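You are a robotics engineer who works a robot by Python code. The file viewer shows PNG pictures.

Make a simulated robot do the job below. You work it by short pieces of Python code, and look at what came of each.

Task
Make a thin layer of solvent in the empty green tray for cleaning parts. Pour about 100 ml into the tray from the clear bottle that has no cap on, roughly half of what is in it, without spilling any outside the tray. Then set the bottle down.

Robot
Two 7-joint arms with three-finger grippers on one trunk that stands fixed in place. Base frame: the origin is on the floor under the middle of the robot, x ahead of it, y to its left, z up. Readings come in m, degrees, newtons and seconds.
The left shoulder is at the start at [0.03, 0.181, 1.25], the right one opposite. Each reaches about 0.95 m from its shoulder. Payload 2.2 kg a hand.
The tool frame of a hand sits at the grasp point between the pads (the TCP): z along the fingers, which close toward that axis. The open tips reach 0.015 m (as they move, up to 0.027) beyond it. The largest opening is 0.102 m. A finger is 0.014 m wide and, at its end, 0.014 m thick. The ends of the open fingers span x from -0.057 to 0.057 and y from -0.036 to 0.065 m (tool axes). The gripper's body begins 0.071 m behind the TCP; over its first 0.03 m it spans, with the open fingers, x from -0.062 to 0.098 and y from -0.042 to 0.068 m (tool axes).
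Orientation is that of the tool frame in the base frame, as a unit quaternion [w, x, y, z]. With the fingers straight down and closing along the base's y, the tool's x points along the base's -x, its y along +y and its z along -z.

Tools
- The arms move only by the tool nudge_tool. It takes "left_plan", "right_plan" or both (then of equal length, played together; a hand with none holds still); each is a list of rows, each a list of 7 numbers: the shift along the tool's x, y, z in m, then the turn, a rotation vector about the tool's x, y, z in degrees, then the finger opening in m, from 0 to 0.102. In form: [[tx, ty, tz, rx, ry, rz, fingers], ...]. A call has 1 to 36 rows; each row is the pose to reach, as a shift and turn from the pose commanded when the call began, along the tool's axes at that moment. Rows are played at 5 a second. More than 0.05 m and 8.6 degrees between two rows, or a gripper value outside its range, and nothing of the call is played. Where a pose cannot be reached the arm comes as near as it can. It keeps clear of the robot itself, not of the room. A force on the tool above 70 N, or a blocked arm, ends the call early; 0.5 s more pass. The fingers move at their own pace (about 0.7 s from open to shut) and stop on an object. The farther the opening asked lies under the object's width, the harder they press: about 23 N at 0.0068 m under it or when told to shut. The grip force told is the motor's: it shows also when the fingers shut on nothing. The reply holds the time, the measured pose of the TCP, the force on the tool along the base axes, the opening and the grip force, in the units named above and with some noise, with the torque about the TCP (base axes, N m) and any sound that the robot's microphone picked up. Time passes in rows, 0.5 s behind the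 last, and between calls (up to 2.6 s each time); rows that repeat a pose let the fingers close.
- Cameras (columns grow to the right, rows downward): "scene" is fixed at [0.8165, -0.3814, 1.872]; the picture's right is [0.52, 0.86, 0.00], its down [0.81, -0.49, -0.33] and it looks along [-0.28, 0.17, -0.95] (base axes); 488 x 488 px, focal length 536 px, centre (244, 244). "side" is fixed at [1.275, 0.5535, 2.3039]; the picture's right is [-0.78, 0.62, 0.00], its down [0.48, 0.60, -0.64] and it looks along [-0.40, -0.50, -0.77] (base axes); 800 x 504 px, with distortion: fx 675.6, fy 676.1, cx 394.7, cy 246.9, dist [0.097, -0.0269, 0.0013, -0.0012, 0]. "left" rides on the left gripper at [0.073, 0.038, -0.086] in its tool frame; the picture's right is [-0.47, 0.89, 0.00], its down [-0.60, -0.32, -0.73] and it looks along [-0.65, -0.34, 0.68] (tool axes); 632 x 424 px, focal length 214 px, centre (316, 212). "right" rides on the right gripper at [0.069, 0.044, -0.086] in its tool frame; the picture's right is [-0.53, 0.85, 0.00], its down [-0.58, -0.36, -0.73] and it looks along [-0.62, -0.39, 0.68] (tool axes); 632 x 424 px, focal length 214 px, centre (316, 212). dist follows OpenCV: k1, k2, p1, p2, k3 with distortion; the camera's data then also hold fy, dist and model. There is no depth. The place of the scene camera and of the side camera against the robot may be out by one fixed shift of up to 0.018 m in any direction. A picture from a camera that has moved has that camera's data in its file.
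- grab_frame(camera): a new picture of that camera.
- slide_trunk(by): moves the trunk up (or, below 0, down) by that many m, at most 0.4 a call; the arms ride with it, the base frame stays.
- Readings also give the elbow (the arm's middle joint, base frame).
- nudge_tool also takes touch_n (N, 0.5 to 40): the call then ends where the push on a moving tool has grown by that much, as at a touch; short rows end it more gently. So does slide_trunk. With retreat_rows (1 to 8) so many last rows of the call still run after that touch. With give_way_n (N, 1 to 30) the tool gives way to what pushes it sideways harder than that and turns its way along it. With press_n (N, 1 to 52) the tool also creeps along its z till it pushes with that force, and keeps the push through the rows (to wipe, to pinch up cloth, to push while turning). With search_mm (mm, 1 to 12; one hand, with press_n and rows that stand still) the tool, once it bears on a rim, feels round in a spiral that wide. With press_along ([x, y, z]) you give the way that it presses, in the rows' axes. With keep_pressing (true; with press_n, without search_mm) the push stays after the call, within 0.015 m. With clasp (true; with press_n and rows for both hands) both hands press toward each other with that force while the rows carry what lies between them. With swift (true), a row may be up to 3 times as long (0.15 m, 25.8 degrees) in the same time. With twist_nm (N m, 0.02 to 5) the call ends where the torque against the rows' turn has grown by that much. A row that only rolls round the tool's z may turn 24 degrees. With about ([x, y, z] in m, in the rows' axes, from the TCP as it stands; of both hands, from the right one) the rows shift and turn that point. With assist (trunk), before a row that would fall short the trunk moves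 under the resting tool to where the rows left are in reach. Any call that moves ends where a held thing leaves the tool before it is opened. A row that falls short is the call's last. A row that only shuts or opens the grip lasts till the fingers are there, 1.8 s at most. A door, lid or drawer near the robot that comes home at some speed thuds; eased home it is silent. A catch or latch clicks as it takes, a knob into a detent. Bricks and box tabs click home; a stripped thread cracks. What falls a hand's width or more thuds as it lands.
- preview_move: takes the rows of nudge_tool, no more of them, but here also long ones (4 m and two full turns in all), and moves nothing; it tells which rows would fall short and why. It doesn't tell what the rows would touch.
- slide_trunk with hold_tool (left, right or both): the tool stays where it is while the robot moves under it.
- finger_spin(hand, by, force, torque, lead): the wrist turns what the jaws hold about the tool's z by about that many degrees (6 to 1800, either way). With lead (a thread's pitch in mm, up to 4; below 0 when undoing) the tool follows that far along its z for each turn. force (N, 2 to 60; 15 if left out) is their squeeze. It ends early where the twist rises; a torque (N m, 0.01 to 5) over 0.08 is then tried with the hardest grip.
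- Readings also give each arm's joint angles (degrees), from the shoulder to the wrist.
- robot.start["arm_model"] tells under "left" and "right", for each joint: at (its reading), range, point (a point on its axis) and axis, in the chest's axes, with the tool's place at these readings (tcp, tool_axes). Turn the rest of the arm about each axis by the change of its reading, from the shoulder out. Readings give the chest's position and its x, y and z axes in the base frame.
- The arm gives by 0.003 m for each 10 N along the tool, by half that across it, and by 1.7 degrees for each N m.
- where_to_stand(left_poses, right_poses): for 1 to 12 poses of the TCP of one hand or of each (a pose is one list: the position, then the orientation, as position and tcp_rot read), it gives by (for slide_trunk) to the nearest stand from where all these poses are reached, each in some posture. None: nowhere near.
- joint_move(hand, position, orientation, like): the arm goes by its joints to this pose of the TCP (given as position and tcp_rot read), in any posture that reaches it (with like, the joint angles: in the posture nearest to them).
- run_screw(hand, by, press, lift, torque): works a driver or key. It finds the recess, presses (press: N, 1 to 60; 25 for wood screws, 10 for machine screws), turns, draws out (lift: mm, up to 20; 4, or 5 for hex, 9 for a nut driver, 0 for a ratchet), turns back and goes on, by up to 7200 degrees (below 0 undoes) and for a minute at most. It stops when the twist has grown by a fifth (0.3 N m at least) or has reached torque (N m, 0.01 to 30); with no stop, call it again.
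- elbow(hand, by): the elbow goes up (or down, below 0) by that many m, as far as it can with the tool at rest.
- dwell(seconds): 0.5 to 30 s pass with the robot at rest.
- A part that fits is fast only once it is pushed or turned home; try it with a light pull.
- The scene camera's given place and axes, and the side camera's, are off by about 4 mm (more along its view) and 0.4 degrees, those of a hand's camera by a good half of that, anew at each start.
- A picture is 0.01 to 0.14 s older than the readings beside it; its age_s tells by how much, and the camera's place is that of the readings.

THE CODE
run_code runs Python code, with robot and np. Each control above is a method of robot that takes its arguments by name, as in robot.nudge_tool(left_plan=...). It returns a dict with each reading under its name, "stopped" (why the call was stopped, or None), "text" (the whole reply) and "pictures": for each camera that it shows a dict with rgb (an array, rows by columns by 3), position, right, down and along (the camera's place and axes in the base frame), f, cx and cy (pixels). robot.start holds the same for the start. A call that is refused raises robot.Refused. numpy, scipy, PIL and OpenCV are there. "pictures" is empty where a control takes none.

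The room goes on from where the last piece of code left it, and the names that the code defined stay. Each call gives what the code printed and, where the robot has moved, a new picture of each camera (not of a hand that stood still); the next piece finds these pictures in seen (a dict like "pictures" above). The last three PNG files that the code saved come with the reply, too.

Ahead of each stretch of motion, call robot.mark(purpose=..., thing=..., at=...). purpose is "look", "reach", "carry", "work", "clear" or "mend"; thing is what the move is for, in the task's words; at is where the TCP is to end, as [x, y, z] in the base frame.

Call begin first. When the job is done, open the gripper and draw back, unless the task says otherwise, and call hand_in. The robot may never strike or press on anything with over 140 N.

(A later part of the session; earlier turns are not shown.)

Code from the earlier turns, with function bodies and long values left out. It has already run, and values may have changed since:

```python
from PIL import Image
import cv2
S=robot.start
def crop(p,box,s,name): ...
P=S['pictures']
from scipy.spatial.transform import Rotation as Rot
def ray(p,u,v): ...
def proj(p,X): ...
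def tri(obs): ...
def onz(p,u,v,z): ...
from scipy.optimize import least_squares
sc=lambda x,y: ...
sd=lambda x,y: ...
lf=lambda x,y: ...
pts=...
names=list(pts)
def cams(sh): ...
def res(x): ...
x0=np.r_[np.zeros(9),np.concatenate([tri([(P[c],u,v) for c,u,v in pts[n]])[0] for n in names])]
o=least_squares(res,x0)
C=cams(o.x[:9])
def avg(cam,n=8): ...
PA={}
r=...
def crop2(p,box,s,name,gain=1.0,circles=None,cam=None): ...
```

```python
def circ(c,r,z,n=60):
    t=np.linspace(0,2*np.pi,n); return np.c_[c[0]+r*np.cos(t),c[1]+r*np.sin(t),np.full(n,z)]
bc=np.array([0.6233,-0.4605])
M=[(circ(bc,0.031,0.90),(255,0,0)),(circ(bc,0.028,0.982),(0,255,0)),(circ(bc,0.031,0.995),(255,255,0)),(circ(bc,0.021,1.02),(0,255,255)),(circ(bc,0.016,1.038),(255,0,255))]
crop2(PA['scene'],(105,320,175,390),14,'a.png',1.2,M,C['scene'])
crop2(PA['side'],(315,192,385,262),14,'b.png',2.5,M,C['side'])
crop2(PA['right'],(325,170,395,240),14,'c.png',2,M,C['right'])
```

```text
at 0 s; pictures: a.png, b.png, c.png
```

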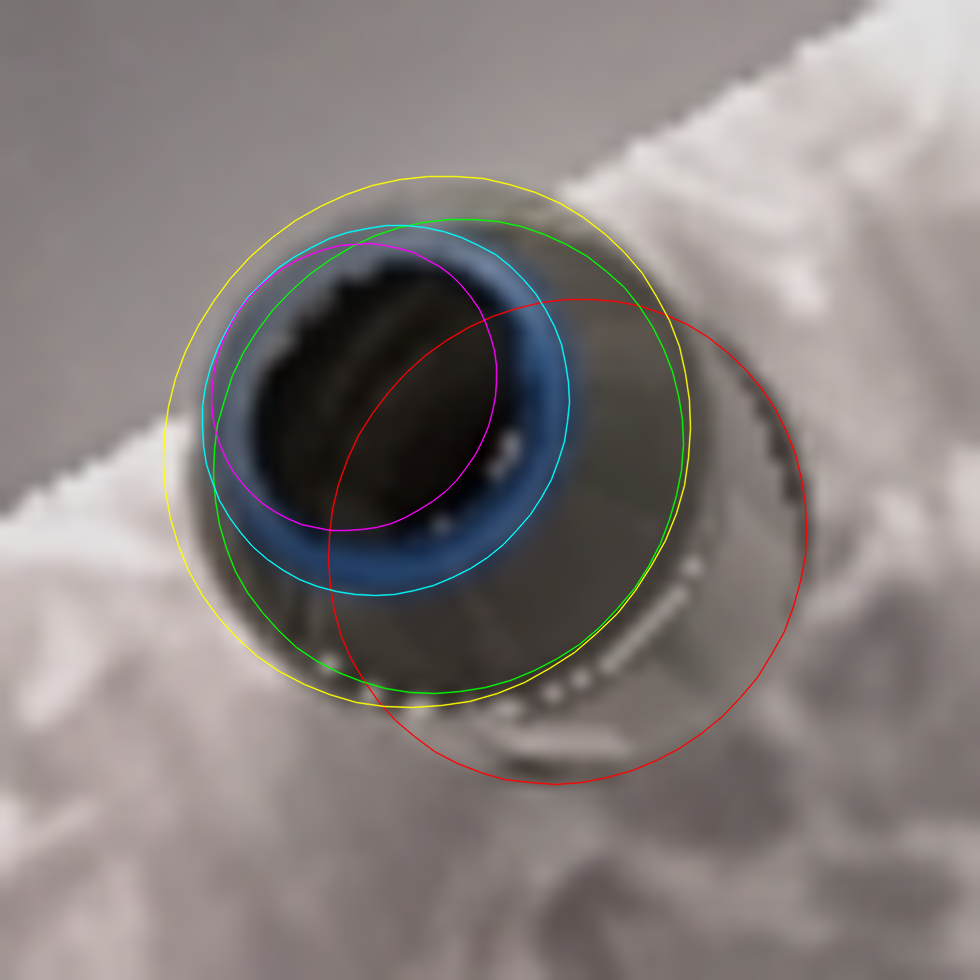

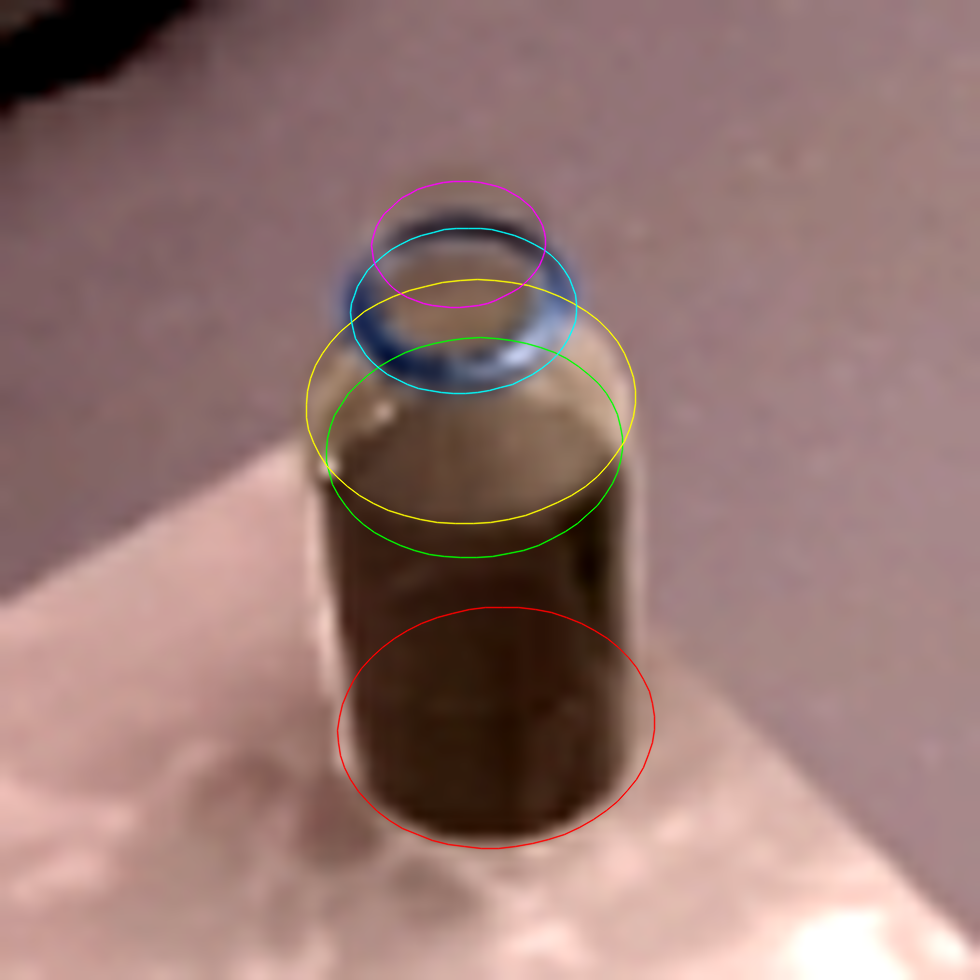

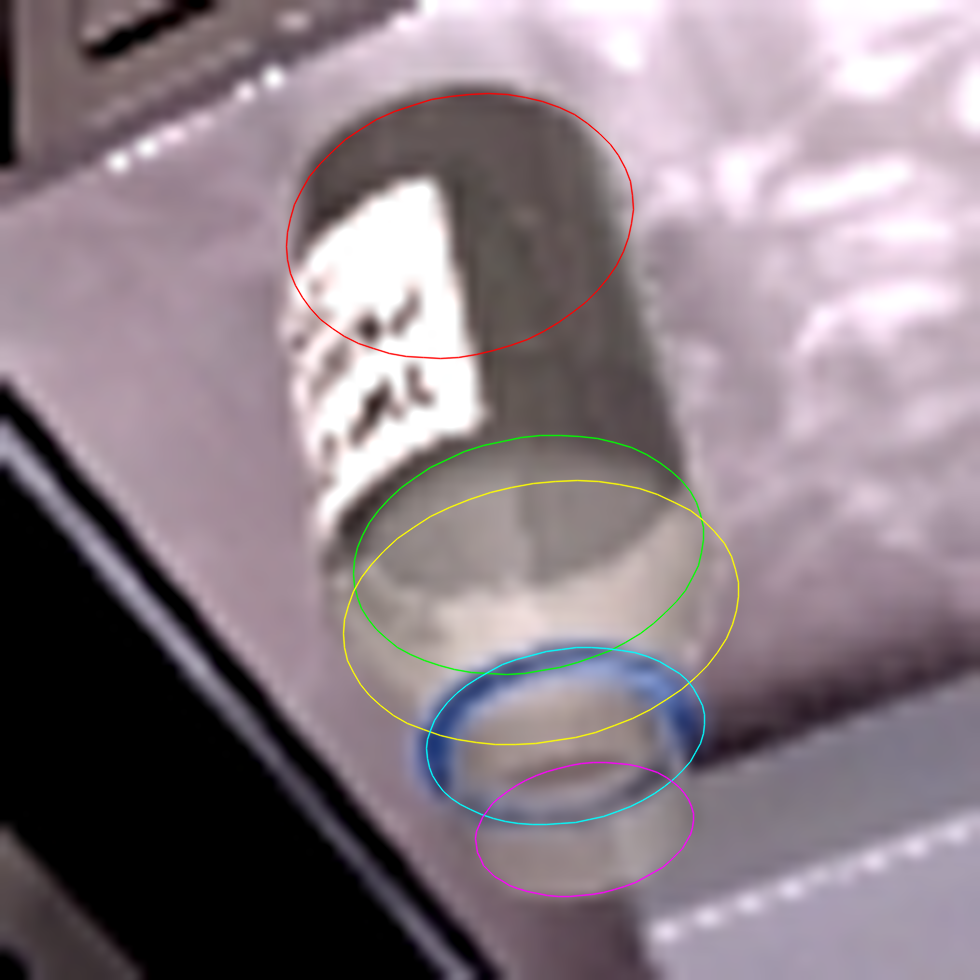

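```python
print([k for k in r])
AM=S['arm_model']['right']
q0=np.array(AM['at']); rng=np.array(AM['range']); JP=np.array(AM['point']); JA=np.array(AM['axis'])
chest=np.array(S['chest position']); CA=np.array(S['chest axes']).T
def fk(q,dz=0,allp=False):
    R=np.eye(3);t=np.zeros(3);ps=[]
    for i in range(7):
        ps.append(R@JP[i]+t)
        Ri=Rot.from_rotvec(JA[i]/np.linalg.norm(JA[i])*np.radians(q[i]-q0[i])).as_matrix()
        t=t+R@(JP[i]-Ri@JP[i]); R=R@Ri
    p=CA@(R@np.array(AM['tcp'])+t)+chest+[0,0,dz]; Rt=CA@R@np.array(AM['tool_axes']).T
    if allp: return p,Rt,np.array(ps)@CA.T+chest+[0,0,dz]
    return p,Rt
print(fk(q0))
def ik(p,R,qi,dz=0,w=1e-4):
    def f(q):
        pp,RR=fk(q,dz); return np.r_[(pp-p)*5,Rot.from_matrix(RR@R.T).as_rotvec(),(q-qi)*w]
    o=least_squares(f,np.clip(qi,rng[:,0]+1.1,rng[:,1]-1.1),bounds=(rng[:,0]+1,rng[:,1]-1))
    return o.x,np.abs(o.fun[:6]).max()
def Rside(yaw,pitch,roll):
    # roll 0: tool x up, z ahead; roll<0 tips the mouth to the left
    R0=np.array([[0,0,1],[0,-1,0],[1,0,0]],float)
    return Rot.from_euler('ZYX',[yaw,pitch,roll],degrees=True).as_matrix()@R0
def quat(R):
    x,y,z,w=Rot.from_matrix(R).as_quat(); return [w,x,y,z]
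def Rq(q): return Rot.from_quat([q[1],q[2],q[3],q[0]]).as_matrix()
for yaw in (-30,-15,0,15):
  for roll in (0,180):
    for s in ((0,0),(60,-100),(-60,100),(0,160),(0,-160),(150,0),(-150,0)):
        qi=q0.copy();qi[1]=50;qi[4]=s[0];qi[6]=s[1];qi[5]=-40 if abs(s[0])<100 else 40
        q,e=ik(np.array([0.623,-0.448,0.968]),Rside(yaw,0,roll),qi)
        if e<2e-3: print(yaw,roll,s,q.round(0))
```

```text
['stopped', 'text', 'taken', 'pictures']
(array([ 0.33678426, -0.40534986,  1.23397458]), array([[-1.00001242e+00,  2.97570000e-04,  1.89982000e-03],
       [ 2.05980000e-04,  1.00000115e+00,  3.99080000e-04],
       [-1.90000000e-03,  3.99730000e-04, -1.00001359e+00]]))
-30 0 (0, 0) [ 31.  65.   2. 102.  -3. -88. 163.]
-30 0 (-60, 100) [ 31.  65.   2. 102.  -3. -88. 163.]
-30 0 (0, 160) [ 31.  65.   2. 102.  -3. -88. 163.]
-30 180 (0, 0) [ 31.  65.   2. 102.  -3. -88. -17.]
-30 180 (60, -100) [ 31.  65.   2. 102.  -3. -88. -17.]
-30 180 (-60, 100) [ 31.  65.   2. 102.  -3. -88. -17.]
-30 180 (0, 160) [ 31.  65.   2. 102.  -3. -88. -17.]
-30 180 (0, -160) [ 31.  65.   2. 102.  -3. -88. -17.]
-15 0 (0, 0) [ 38.  64.  -2. 103. -24. -82. 166.]
-15 0 (-60, 100) [ 38.  64.  -0. 103. -24. -82. 166.]
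-15 0 (0, 160) [ 38.  63.   0. 102. -24. -82. 166.]
-15 0 (150, 0) [ 38.  63.   1. 102. 156.  82. -14.]
-15 180 (0, 0) [ 38.  63.   1. 102. -24. -82. -14.]
-15 180 (60, -100) [ 38.  64.  -1. 103. -24. -82. -14.]
-15 180 (-60, 100) [ 38.  62.   3. 101. -24. -82. -14.]
-15 180 (0, 160) [ 38.  61.   5. 100. 156.  82. 166.]
-15 180 (0, -160) [ 38.  64.  -1. 103. -24. -82. -14.]
-15 180 (150, 0) [ 38.  64.  -2. 103. 156.  82. 166.]
-15 180 (-150, 0) [ 38.  61.   5. 100. -24. -82. -14.]
0 0 (60, -100) [  44.   29.   79.   34.  -51.  -63. -171.]
0 0 (0, -160) [  44.   29.   79.   34.  -51.  -63. -171.]
0 0 (150, 0) [ 44.  64.  -2.  99. 135.  76.  -6.]
0 180 (0, 0) [ 44.  64.  -2.  99. -45. -76.  -6.]
0 180 (60, -100) [ 44.  65.  -4. 100. -45. -76.  -6.]
0 180 (-60, 100) [ 44.  62.   1.  97. -45. -76.  -6.]
0 180 (0, -160) [ 44.  65.  -5. 100. -45. -76.  -6.]
0 180 (-150, 0) [ 44.  62.   1.  97. -45. -76.  -6.]
15 0 (0, 0) [ 47.  65.  -4.  91. 114.  72.   6.]
15 0 (60, -100) [  47.   52.   24.   73.  -67.  -71. -171.]
15 0 (0, -160) [  47.   52.   24.   73.  -67.  -71. -171.]
15 0 (150, 0) [ 47.  66.  -6.  92. 114.  72.   6.]
15 180 (0, 0) [ 47.  66.  -6.  92. -66. -72.   6.]
15 180 (60, -100) [ 47.  67.  -7.  92. -66. -72.   6.]
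15 180 (-60, 100) [ 47.  65.  -3.  90. -66. -72.   6.]
15 180 (0, -160) [ 47.  67.  -7.  93. -66. -72.   6.]
15 180 (-150, 0) [ 47.  66.  -4.  91. -66. -72.   6.]
at 0 s; pictures: none, as the robot has not moved
```

```python
cmd={'p':np.array(S['right_position'],float),'R':Rq(S['right_tcp_rot'])}
def rows_of(poses):
    out=[]
    for p,R,g in poses:
        out.append([*map(float,cmd['R'].T@(p-cmd['p'])),*map(float,np.degrees(Rot.from_matrix(cmd['R'].T@R).as_rotvec())),float(g)])
    return out
def steps(poses):
    pp=[cmd['p']]+[p for p,_,_ in poses]; RR=[cmd['R']]+[R for _,R,_ in poses]
    return max(np.linalg.norm(a-b) for a,b in zip(pp,pp[1:])),max(np.degrees(Rot.from_matrix(a.T@b).magnitude()) for a,b in zip(RR,RR[1:]))
def show(r):
    print('\n'.join(l for l in r['text'].split('\n') if not l.startswith('left_') and not l.startswith('chest ax')))
def go(poses,**kw):
    r=robot.nudge_tool(right_plan=rows_of(poses),**kw)
    if r['stopped'] is None:
        cmd['p']=np.array(poses[-1][0]);cmd['R']=poses[-1][1]
    else:
        cmd['p']=np.array(r['right_position']);cmd['R']=Rq(r['right_tcp_rot'])
    show(r); return r
def prof(n,a=0.2):
    t=(np.arange(n)+0.5)/n; v=np.minimum(1,np.minimum(t,1-t)/a); s=np.cumsum(v); return s/s[-1]
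yaw=-24
Rg=Rside(yaw,0,0)
pre=np.r_[bc,0.972]-Rg@np.array([0,0.014,0.10])
p0=cmd['p'].copy()
poses=[(p0+(pre-p0)*s+np.array([-0.02,0,-0.02])*np.sin(np.pi*s),Rside(yaw*s,90*(1-s),-180*(1-s)),0.102) for s in prof(33,0.18)]
print(pre,steps(poses)); print(np.round(rows_of(poses),3)[-6:])
q=q0.copy()
for p,R,g in poses:
    q,e=ik(p,R,q); print(q.round(0),round(e,4))
pv=robot.preview_move(right_plan=rows_of(poses)); print(pv['text'])
```

```text
[ 0.53763977 -0.4070367   0.972     ] (np.float64(0.012806589698529306), np.float64(8.224017153076318))
[[-1.77000e-01 -1.00000e-03  2.44000e-01  1.09711e+02  3.57860e+01
  -1.30105e+02  1.02000e-01]
 [-1.85000e-01 -1.00000e-03  2.50000e-01  1.11349e+02  3.16810e+01
  -1.24279e+02  1.02000e-01]
 [-1.90000e-01 -1.00000e-03  2.54000e-01  1.12562e+02  2.84480e+01
  -1.19780e+02  1.02000e-01]
 [-1.94000e-01 -1.00000e-03  2.57000e-01  1.13395e+02  2.61180e+01
  -1.16586e+02  1.02000e-01]
 [-1.97000e-01 -1.00000e-03  2.59000e-01  1.13882e+02  2.47110e+01
  -1.14677e+02  1.02000e-01]
 [-1.98000e-01 -1.00000e-03  2.59000e-01  1.14042e+02  2.42400e+01
  -1.14042e+02  1.02000e-01]]
[ 24.  -5.   1. 118. -21.  60. -14.] 0.0
[ 24.  -5.   1. 118. -21.  58. -12.] 0.0
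[ 25.  -6.   1. 119. -21.  56.  -9.] 0.0
[ 26.  -6.   2. 120. -20.  53.  -6.] 0.0
[ 27.  -7.   3. 121. -20.  48.  -1.] 0.0
[ 28.  -7.   4. 123. -19.  43.   5.] 0.0
[ 29.  -8.   5. 125. -18.  37.  12.] 0.0
[ 30.  -8.   7. 126. -18.  31.  18.] 0.0
[ 31.  -8.   8. 127. -17.  25.  24.] 0.0
[ 33.  -8.  10. 128. -16.  19.  30.] 0.0
[ 34.  -8.  12. 129. -14.  12.  35.] 0.0
[ 35.  -7.  14. 130.  -9.   6.  37.] 0.0
[ 36.   1.   2. 138. -22.  -3.  57.] 0.0005
[ 36.   2.   4. 139. -18. -10.  59.] 0.0
[ 37.   4.   6. 139. -17. -17.  65.] 0.0
[ 38.   6.   7. 139. -16. -24.  71.] 0.0
[ 38.   9.   9. 139. -16. -31.  77.] 0.0
[ 39.  11.  11. 138. -16. -38.  83.] 0.0
[ 39.  14.  12. 137. -16. -45.  89.] 0.0
[ 39.  17.  14. 136. -15. -51.  95.] 0.0
[ 39.  20.  16. 134. -15. -58. 102.] 0.0
[ 39.  24.  17. 132. -15. -64. 108.] 0.0
[ 39.  27.  19. 130. -15. -69. 115.] 0.0
[ 39.  30.  20. 127. -15. -75. 121.] 0.0
[ 39.  34.  21. 124. -15. -80. 128.] 0.0
[ 38.  37.  21. 121. -15. -84. 134.] 0.0
[ 38.  41.  22. 118. -14. -88. 141.] 0.0
[ 37.  44.  22. 115. -14. -92. 147.] 0.0
[ 37.  47.  22. 112. -14. -94. 152.] 0.0
[ 37.  49.  22. 110. -14. -96. 156.] 0.0
[ 36.  51.  22. 108. -14. -98. 159.] 0.0
[ 36.  51.  22. 107. -14. -98. 161.] 0.0
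[ 36.  52.  22. 107. -14. -99. 161.] 0.0
right hand would fall short: row 27, 28, 29, 30, 31, 32, 33 (row 27: joint 3, 5 at its end (1 is at the shoulder); short by 0.003 m and 27.0 degrees; another posture of the arm reaches the last pose; with assist the robot looks for a place from which the rows are in reach)
at 0 s; pictures: scene, side
```

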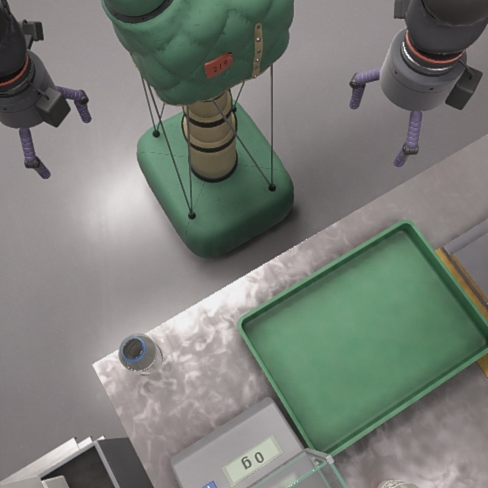

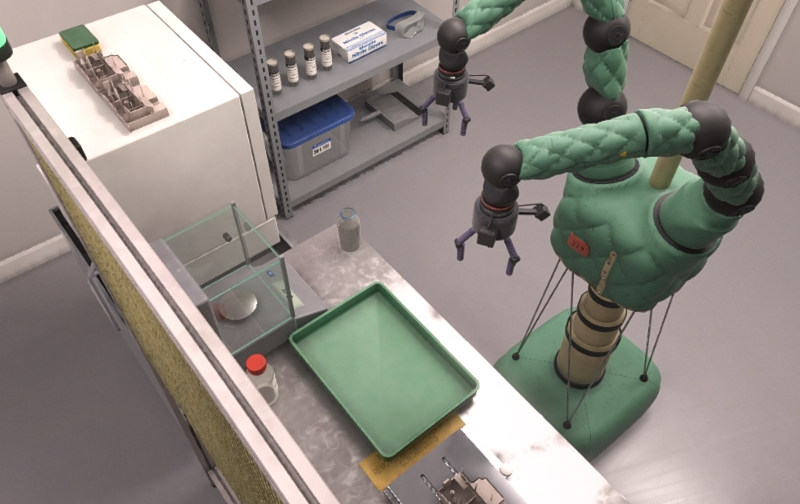

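```python
yaw=-3
Rg=Rside(yaw,0,0)
pre=np.r_[bc,0.972]-Rg@np.array([0,0.014,0.09])
rv=Rot.from_matrix(Rg@cmd['R'].T).as_rotvec(); ang=np.linalg.norm(rv)
if (Rot.from_rotvec(rv/2).as_matrix()@cmd['R'])[1,2]<0: rv=-rv/ang*(2*np.pi-ang)
print(np.degrees(rv),np.degrees(np.linalg.norm(rv)))
poses=[(p0+(pre-p0)*s+np.array([0.0,0.05,0.0])*np.sin(np.pi*s),Rot.from_rotvec(rv*s).as_matrix()@cmd['R'],0.102) for s in prof(29,0.2)]
print(pre,steps(poses))
q=q0.copy()
for p,R,g in poses:
    q,e=ik(p,R,q); print(q.round(0),round(e,4),fk(q,allp=True)[2][5].round(2))
pv=robot.preview_move(right_plan=rows_of(poses)); print(pv['text'])
gp=np.r_[bc,0.972]-Rg@np.array([0,0.014,0.0])
more=[(gp,Rg,0.102),(gp+[0,0,0.08],Rg,0.102),(np.array([0.69,-0.32,1.05]),Rside(12,0,-10),0.102),(np.array([0.77,-0.19,1.04]),Rside(25,0,-40),0.102),(np.array([0.77,-0.19,1.01]),Rside(25,0,-85),0.102)]
for p,R,g in more:
    q,e=ik(p,R,q); print(q.round(0),round(e,4),fk(q,allp=True)[2][[3,5]].round(2).tolist())
pv=robot.preview_move(right_plan=rows_of(poses+more)); print(pv['text'])
```

```text
[ 128.75706456   -3.37162239 -128.75706456] 182.1211991681896
[ 0.53415605 -0.44180895  0.972     ] (np.float64(0.015857214414400578), np.float64(7.847718834884863))
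[ 24.  -5.   1. 118. -21.  60. -14.] 0.0 [ 0.34 -0.41  1.46]
[ 25.  -4.   1. 117. -19.  60. -14.] 0.0 [ 0.34 -0.41  1.46]
[ 26.  -3.   1. 116. -16.  60. -14.] 0.0 [ 0.35 -0.42  1.45]
[ 28.  -2.   1. 115. -12.  60. -14.] 0.0 [ 0.35 -0.43  1.44]
[ 29.  -0.   1. 114.  -7.  59. -14.] 0.0 [ 0.35 -0.44  1.43]
[ 32.   2.   2. 113.  -1.  59. -14.] 0.0 [ 0.35 -0.46  1.42]
[ 34.   4.   2. 112.   5.  59. -15.] 0.0 [ 0.35 -0.47  1.4 ]
[ 37.   6.   3. 111.  12.  58. -15.] 0.0 [ 0.35 -0.49  1.38]
[ 39.   8.   4. 111.  19.  58. -16.] 0.0 [ 0.35 -0.5   1.35]
[ 41.  10.   5. 110.  25.  58. -17.] 0.0 [ 0.35 -0.51  1.33]
[ 44.  12.   6. 110.  32.  58. -18.] 0.0 [ 0.34 -0.52  1.31]
[ 46.  14.   7. 110.  39.  58. -19.] 0.0 [ 0.33 -0.52  1.28]
[ 47.  16.   8. 109.  46.  59. -21.] 0.0 [ 0.33 -0.53  1.25]
[ 49.  18.  10. 109.  52.  59. -22.] 0.0 [ 0.32 -0.53  1.23]
[ 51.  21.  11. 108.  59.  60. -23.] 0.0 [ 0.31 -0.53  1.2 ]
[ 52.  23.  12. 108.  66.  62. -24.] 0.0 [ 0.31 -0.53  1.17]
[ 53.  25.  14. 107.  72.  63. -25.] 0.0 [ 0.3  -0.53  1.15]
[ 54.  28.  15. 107.  79.  65. -26.] 0.0 [ 0.29 -0.52  1.12]
[ 55.  30.  16. 106.  85.  67. -26.] 0.0 [ 0.29 -0.52  1.1 ]
[ 55.  33.  18. 105.  92.  70. -25.] 0.0 [ 0.29 -0.51  1.07]
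[ 55.  35.  19. 105.  98.  72. -24.] 0.0 [ 0.28 -0.5   1.05]
[ 55.  38.  20. 104. 104.  75. -23.] 0.0 [ 0.28 -0.48  1.03]
[ 54.  40.  20. 103. 111.  77. -21.] 0.0 [ 0.29 -0.47  1.02]
[ 53.  43.  21. 102. 117.  79. -19.] 0.0 [ 0.29 -0.46  1.  ]
[ 52.  44.  22. 101. 123.  81. -17.] 0.0 [ 0.29 -0.45  0.99]
[ 51.  46.  22. 101. 127.  82. -15.] 0.0 [ 0.3  -0.44  0.98]
[ 50.  47.  22. 100. 130.  83. -13.] 0.0 [ 0.3  -0.43  0.98]
[ 50.  47.  22. 100. 132.  84. -12.] 0.0 [ 0.31 -0.43  0.97]
[ 50.  47.  22. 100. 133.  84. -12.] 0.0 [ 0.31 -0.43  0.97]
right hand would fall short: row 28, 29 (row 28: joint 5 at its end (1 is at the shoulder); short by 0.001 m and 59.0 degrees; another posture of the arm reaches the last pose; with assist the robot looks for a place from which the rows are in reach)
[ 42.  54.  17.  89. 139.  76.  -7.] 0.0 [[0.28, -0.44, 1.3], [0.4, -0.43, 0.97]]
[ 40.  42.  16.  98. 141.  73.  -6.] 0.0 [[0.26, -0.44, 1.37], [0.4, -0.43, 1.05]]
[ 29.  48.  16.  92. 136.  68. -13.] 0.0 [[0.31, -0.39, 1.36], [0.47, -0.37, 1.05]]
[ 18.  59.  13.  77. 131.  60. -35.] 0.0 [[0.36, -0.32, 1.32], [0.56, -0.29, 1.04]]
[ 19.  62.  16.  72. 130.  60. -80.] 0.0 [[0.37, -0.32, 1.3], [0.56, -0.29, 1.01]]
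right hand would fall short: row 28, 29, 30, 31, 32 (row 28: joint 5 at its end (1 is at the shoulder); short by 0.001 m and 59.0 degrees; another posture of the arm reaches the last pose; with assist the robot looks for a place from which the rows are in reach)
at 0 s; pictures: scene, side
```

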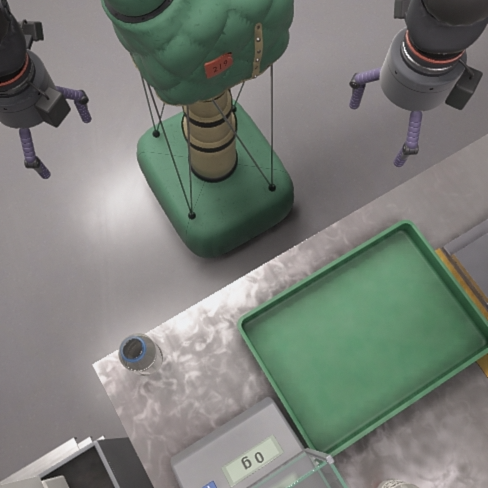

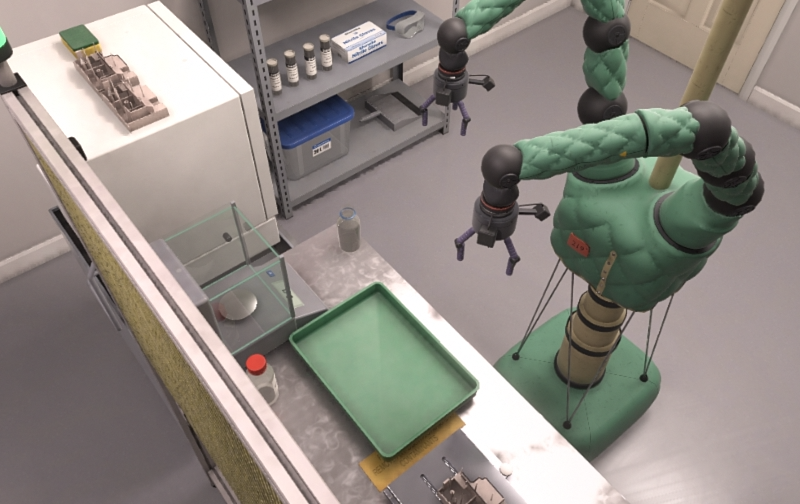

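```python
def rows_of(poses):
    out=[];prev=np.zeros(3)
    for p,R,g in poses:
        v=np.degrees(Rot.from_matrix(cmd['R'].T@R).as_rotvec()); n=np.linalg.norm(v)
        if n>90:
            w=-v/n*(360-n)
            if np.linalg.norm(w-prev)<np.linalg.norm(v-prev): v=w
        prev=v
        out.append([*map(float,cmd['R'].T@(p-cmd['p'])),*map(float,v),float(g)])
    return out
pv=robot.preview_move(right_plan=rows_of(poses)); print(pv['text'])
pv=robot.preview_move(right_plan=rows_of(poses+more)); print(pv['text'])
print(onz(C['scene'],90+20/9,305+537/9,0.9),onz(C['scene'],160+850/4,200,0.9))
```

```text
every row is in reach
every row is in reach
[ 0.58317675 -0.54815395  0.9       ] [0.58072945 0.07565003 0.9       ]
at 0 s; pictures: scene, side
```

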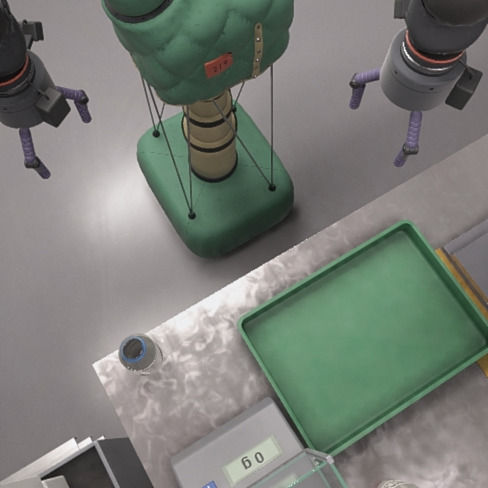

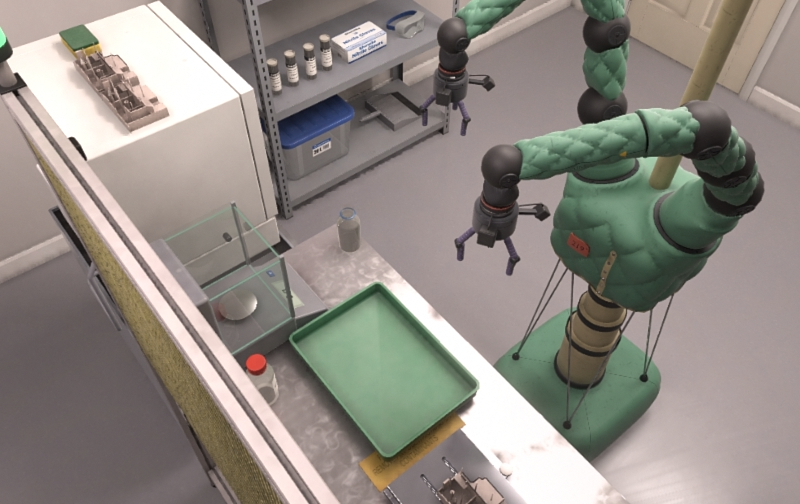

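```python
robot.mark(purpose="reach",thing="clear bottle with no cap",at=[float(x) for x in gp])
r=go(poses)
```

```text
t: 7.0
right_position: [0.5335, -0.4403, 0.9746]
right_tcp_rot: [0.017, 0.709, -0.018, 0.705]
right_wrist_force: [-0.5, -0.2, 1.0]
right_ft_torque: [0.01, 0.02, 0.0]
right_opening: 0.0997
right_grasp_force: 0.0
right_joint angles: [50.0, 45.3, 24.5, 99.5, 132.3, 83.7, -12.2]
right_elbow: [0.2354, -0.4689, 1.3174]
right joints allow a turn about the tool's z of: [180.0, -160.0]
trunk travel left (down, up): [-0.335, 0.205]
chest position: [0.0035, -0.001, 1.2489]
at 7 s; pictures: scene, right, side
```

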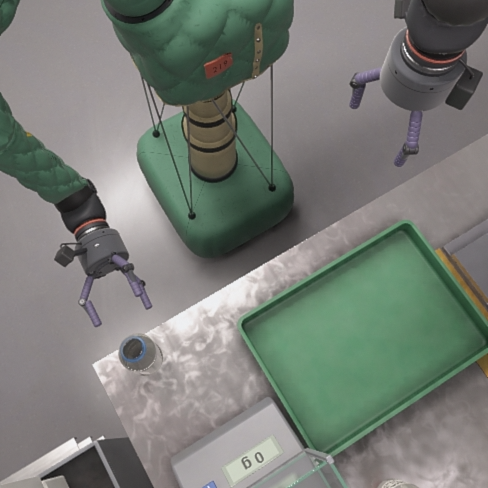

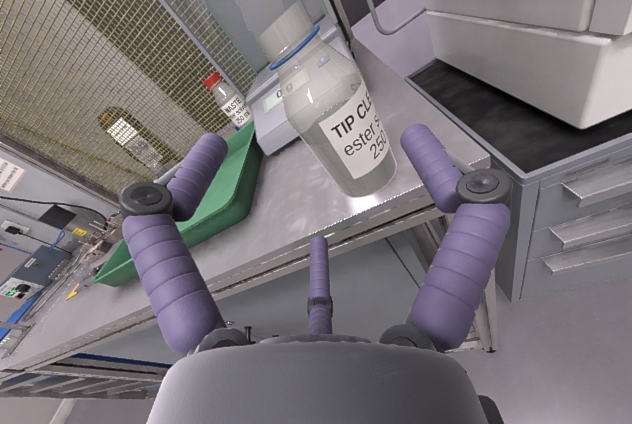

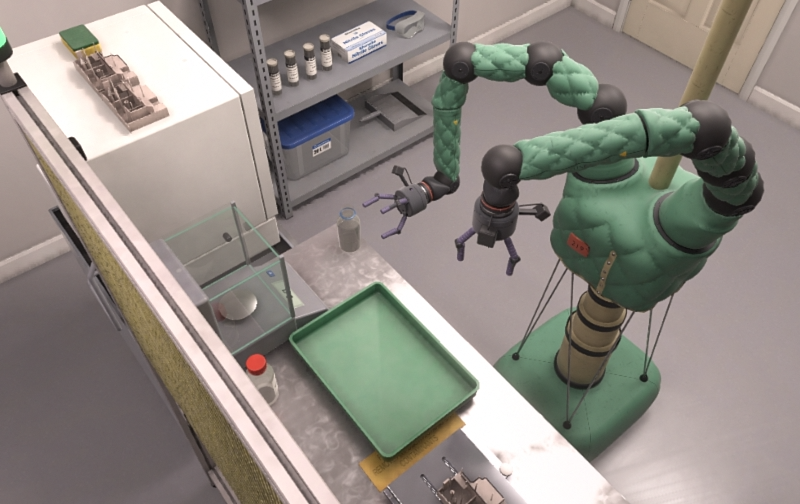

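```python
H1,_=avg('right'); SC1,_=avg('scene'); SD1,_=avg('side'); r1=r
print({k:v for k,v in H1.items() if k!='rgb'})
def rect(p,O,ex,ez,xr,zr,s=6000,gain=1.5,grid=True):
    xs=np.arange(xr[0],xr[1],1/s); zs=np.arange(zr[1],zr[0],-1/s)
    X,Z=np.meshgrid(xs,zs); W=O+X[...,None]*ex+Z[...,None]*ez
    uv=proj(p,W.reshape(-1,3)).reshape(*X.shape,2).astype(np.float32)-0.5
    a=cv2.remap(p['rgb'],uv[...,0],uv[...,1],cv2.INTER_CUBIC).astype(float)
    a=np.clip((a-np.median(a))*gain+140,0,255).astype(np.uint8)
    if grid:
        for z in np.arange(np.ceil(zr[0]*100),zr[1]*100):
            y=int((zr[1]-z/100)*s); cv2.putText(a,'%d'%(z*10),(2,y+4),0,0.45,(255,0,0))
            for x in np.arange(np.ceil(xr[0]*100),xr[1]*100):
                cv2.circle(a,(int((x/100-xr[0])*s),y),2 if x==0 else 1,(255,0,0),-1)
    return a
d=np.r_[bc,0]-np.r_[H1['position'][:2],0]; print(np.linalg.norm(d)); d/=np.linalg.norm(d); ex=np.cross(d,[0,0,1])
Image.fromarray(rect(H1,np.r_[bc,0.9],ex,np.array([0,0,1.]),(-0.06,0.06),(-0.045,0.155),gain=2)).save('a.png')
crop(SC1,(40,220,200,390),6,'b.png')
crop(SD1,(320,150,460,270),7,'c.png')
```

```text
{'position': array([ 0.4453, -0.4806,  1.0434]), 'right': array([-0.0426, -0.8443, -0.5341]), 'down': array([-0.7132,  0.4001, -0.5755]), 'along': array([ 0.6996,  0.3565, -0.6192]), 'f': 213.9, 'cx': 316.0, 'cy': 212.0, 'age_s': 0.029}
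0.17913126471947882
at 7 s; pictures: a.png, b.png, c.png
```

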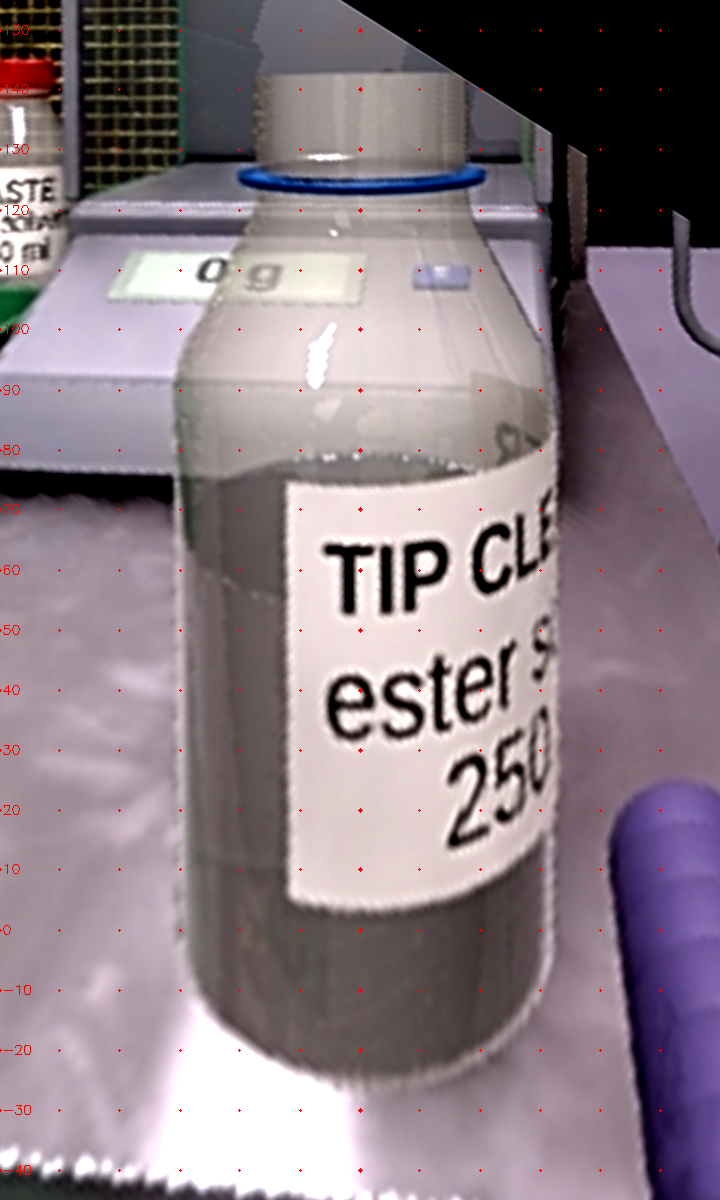

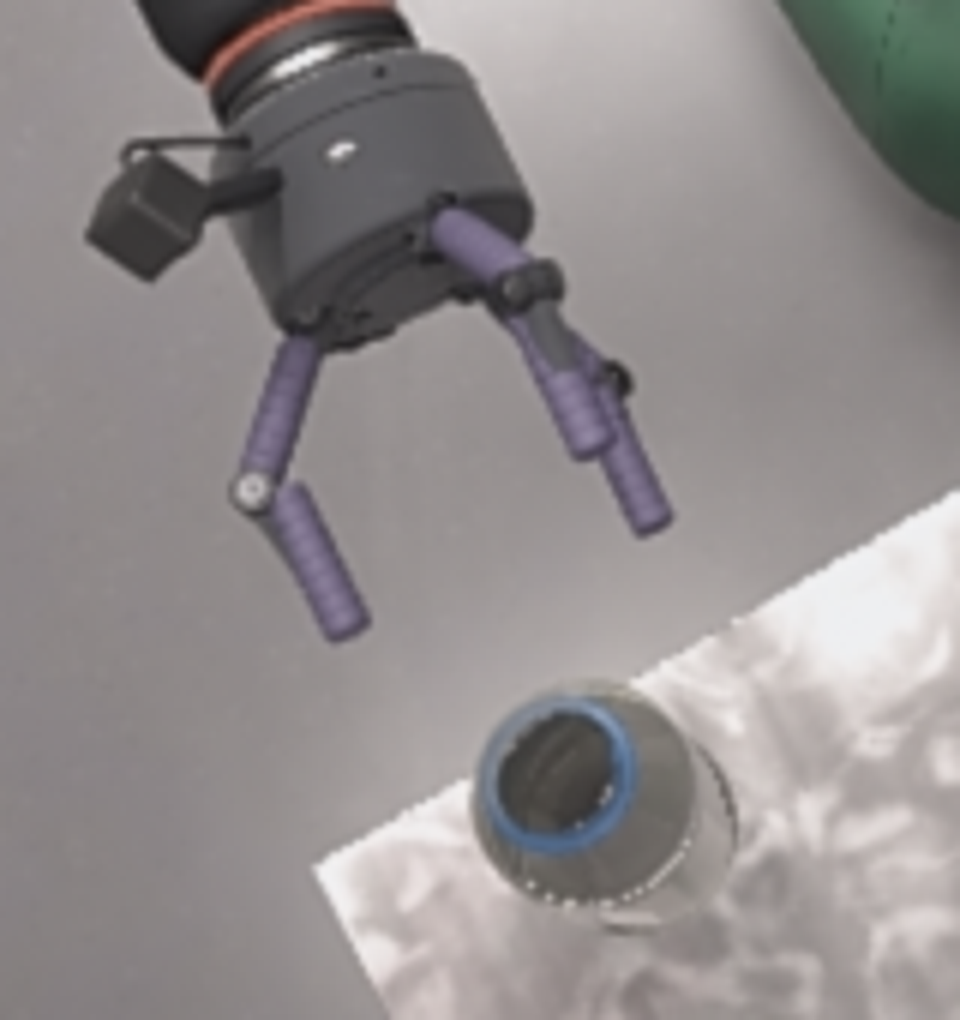

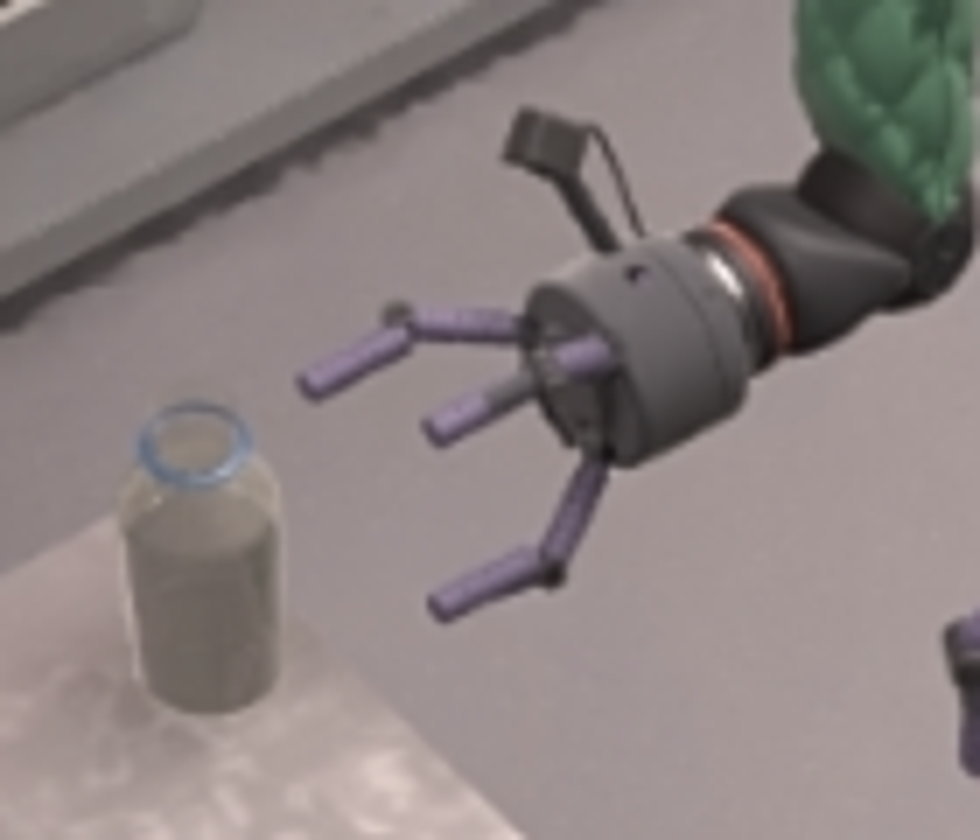

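```python
pm=np.array(r1['right_position']); Rm=Rq(r1['right_tcp_rot'])
def fingers(pm,Rm,op,zt=0.015):
    M=[];rc=op/2+0.007
    for a in (90,210,330):
        c=rc*np.array([np.cos(np.radians(a)),np.sin(np.radians(a))])
        for z in (zt,0,-0.02): M.append((circ(c,0.007,z)@Rm.T+pm,(255,255,0)))
    return M
Mf=fingers(pm,Rm,0.0997)
Mb=[(circ(bc,0.031,0.901),(255,0,0)),(circ(bc,0.031,0.992),(255,0,0)),(circ(bc,0.0205,1.024),(0,255,255)),(circ(bc,0.0175,1.0415),(255,0,255))]
crop2(H1,(110,0,530,350),3,'a.png',1,Mf+Mb)
crop2(SC1,(60,250,180,390),8,'b.png',1,Mf+Mb,C['scene'])
crop2(SD1,(325,170,435,260),10,'c.png',1.5,Mf+Mb,C['side'])
K=tri([(C['scene'],40+252/6,220+491/6),(C['side'],320+397/7,150+315/7),(H1,481,190)]); print(Rm.T@(K[0]-pm),K[1])
K=tri([(C['scene'],40+347/6,220+628/6),(C['side'],320+308/7,150+387/7),(H1,413,134)]); print(Rm.T@(K[0]-pm),K[1])
```

```text
[ 0.00187907  0.06487863 -0.03398939] [0.0011, 0.001, 0.0003]
[-0.00116211  0.05687233  0.01487162] [0.001, 0.001, 0.0013]
at 7 s; pictures: a.png, b.png, c.png
```

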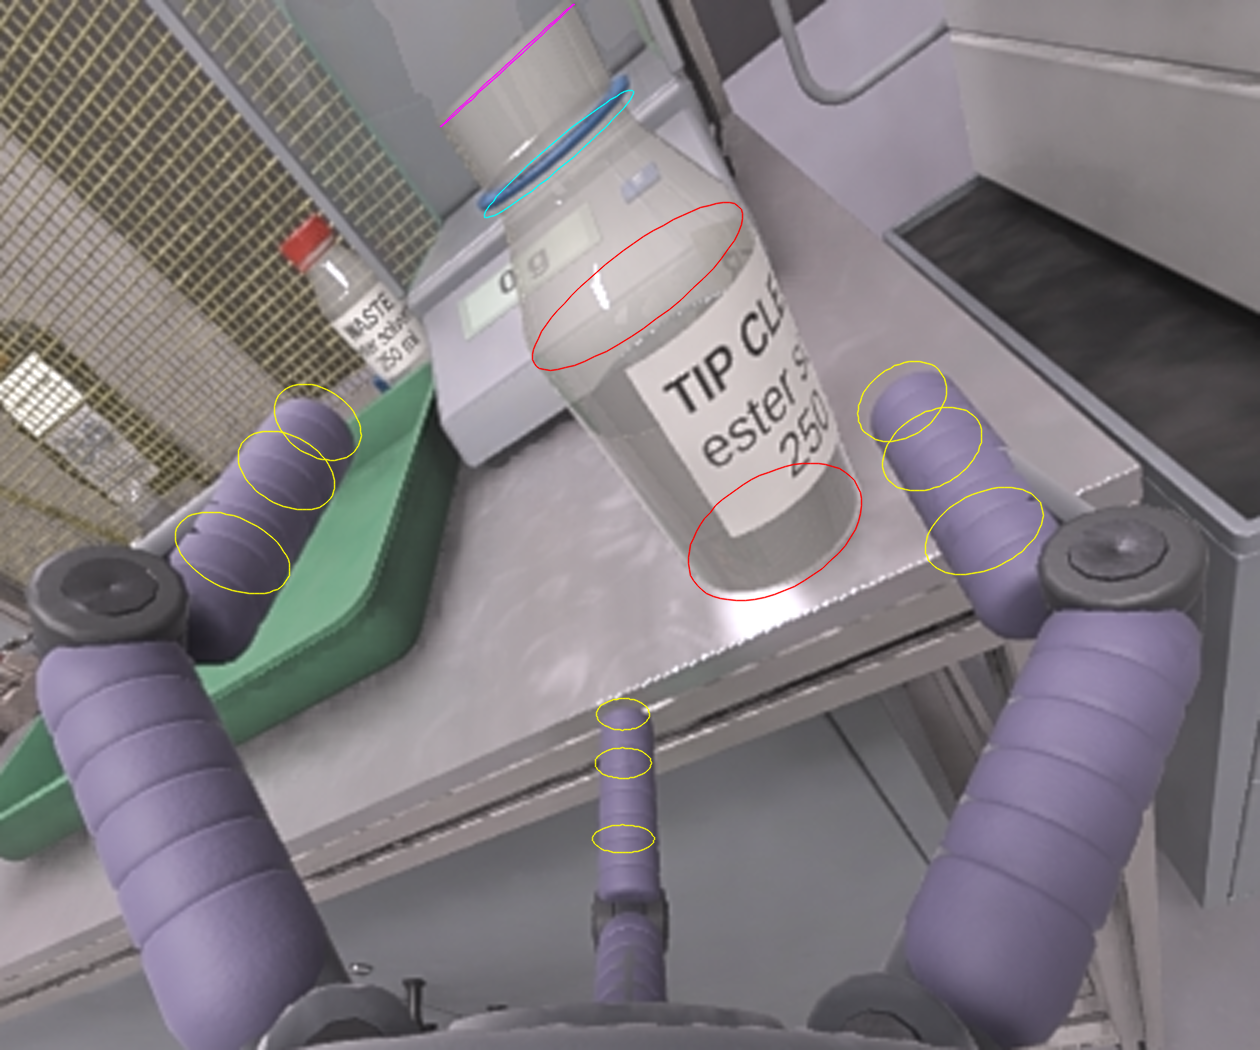

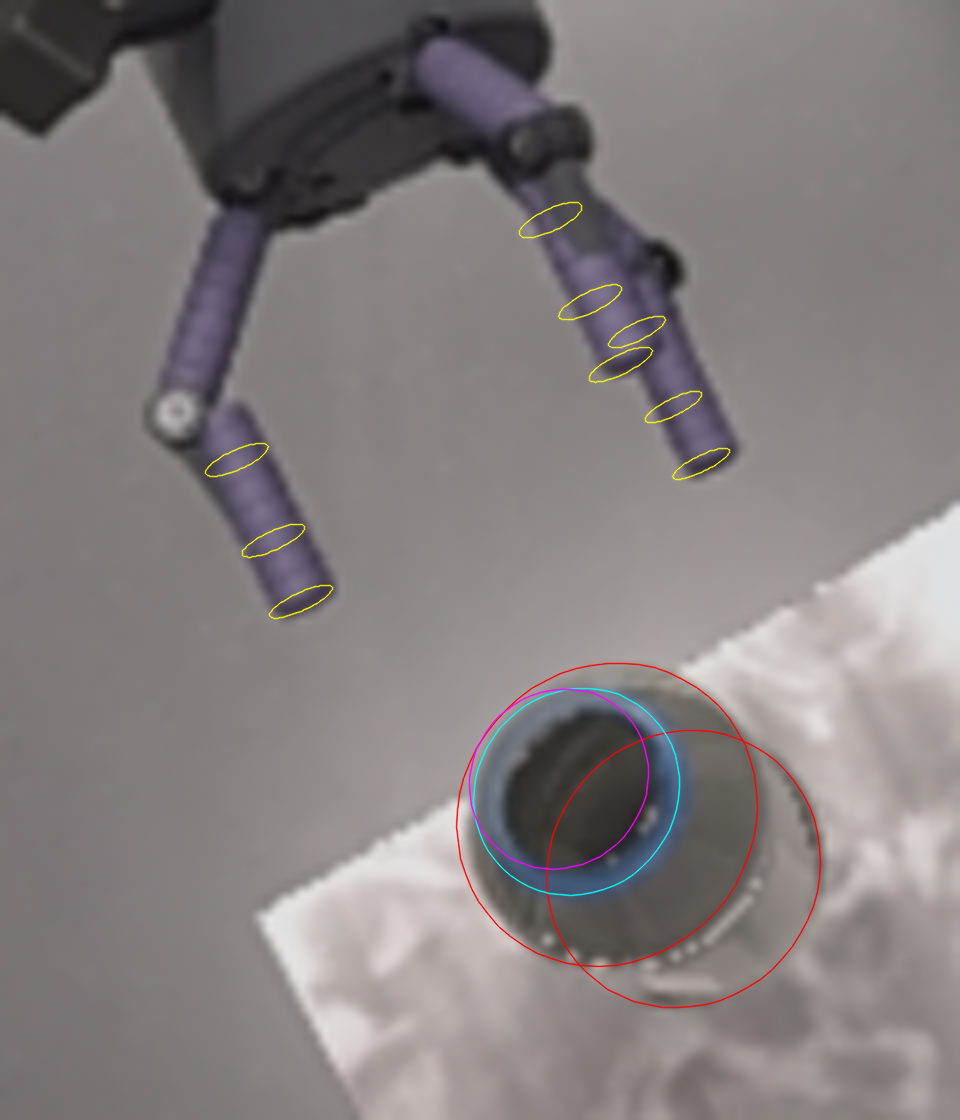

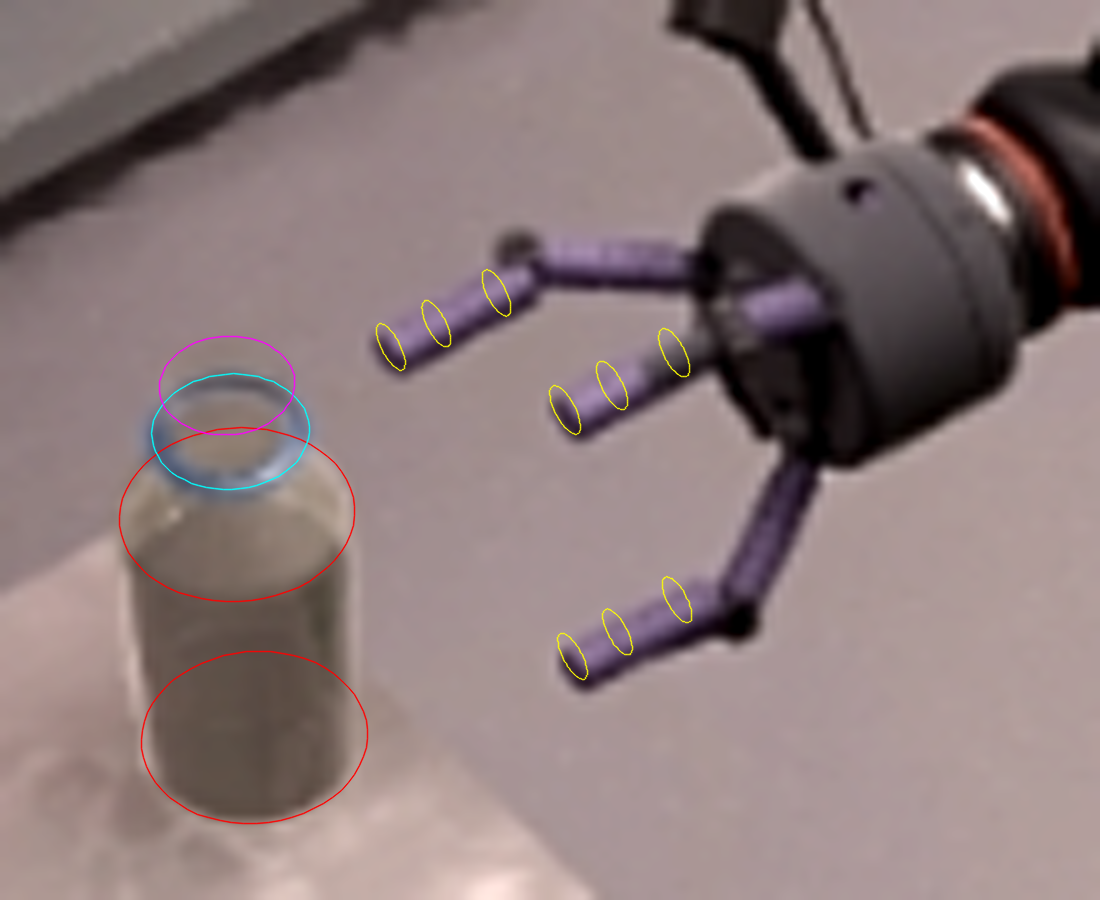

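```python
bc=np.array([0.6245,-0.4603]); phi=7.0
off=np.array([-0.0005,0.001,0.002])
gp=np.r_[bc,0.971]-Rside(yaw,0,0)@np.array([0,0.0095,-0.002])-off
robot.mark(purpose="reach",thing="clear bottle with no cap",at=[float(x) for x in gp])
pa=cmd['p'].copy()
poses=[(pa+(gp-pa)*np.array([s,min(1,s*2.5),min(1,s*2.5)]),Rside(yaw,0,phi*min(1,s*2.5)),0.102) for s in prof(10,0.3)]
print(gp,steps(poses))
r=go(poses); r2=r
H2,_=avg('right'); SC2,_=avg('scene')
pm=np.array(r['right_position']); Rm=Rq(r['right_tcp_rot'])
Mb=[(circ(bc,0.031,0.901),(255,0,0)),(circ(bc,0.031,0.992),(255,0,0)),(circ(bc,0.0205,1.024),(0,255,255)),(circ(bc,0.0175,1.0415),(255,0,255)),(circ(bc,0.0298,0.968),(0,255,0))]
crop2(H2,(110,0,530,350),3,'a.png',1,Mb)
crop(SC2,(60,260,200,400),7,'b.png')
```

```text
[ 0.62749445 -0.45191769  0.969     ] (np.float64(0.013855651197526771), np.float64(2.500000000000001))
t: 9.5
right_position: [0.6269, -0.4513, 0.9707]
right_tcp_rot: [-0.025, 0.704, -0.063, 0.707]
right_wrist_force: [-0.1, -0.7, -0.3]
right_ft_torque: [0.03, 0.01, -0.01]
right_opening: 0.0997
right_grasp_force: 0.0
right_joint angles: [42.4, 52.3, 19.3, 87.5, 138.9, 75.4, 0.5]
right_elbow: [0.277, -0.4435, 1.2999]
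right joints allow a turn about the tool's z of: [170.0, -170.0]
trunk travel left (down, up): [-0.335, 0.205]
chest position: [0.0039, -0.001, 1.2489]
at 9 s; pictures: scene, right, side, a.png, b.png
```

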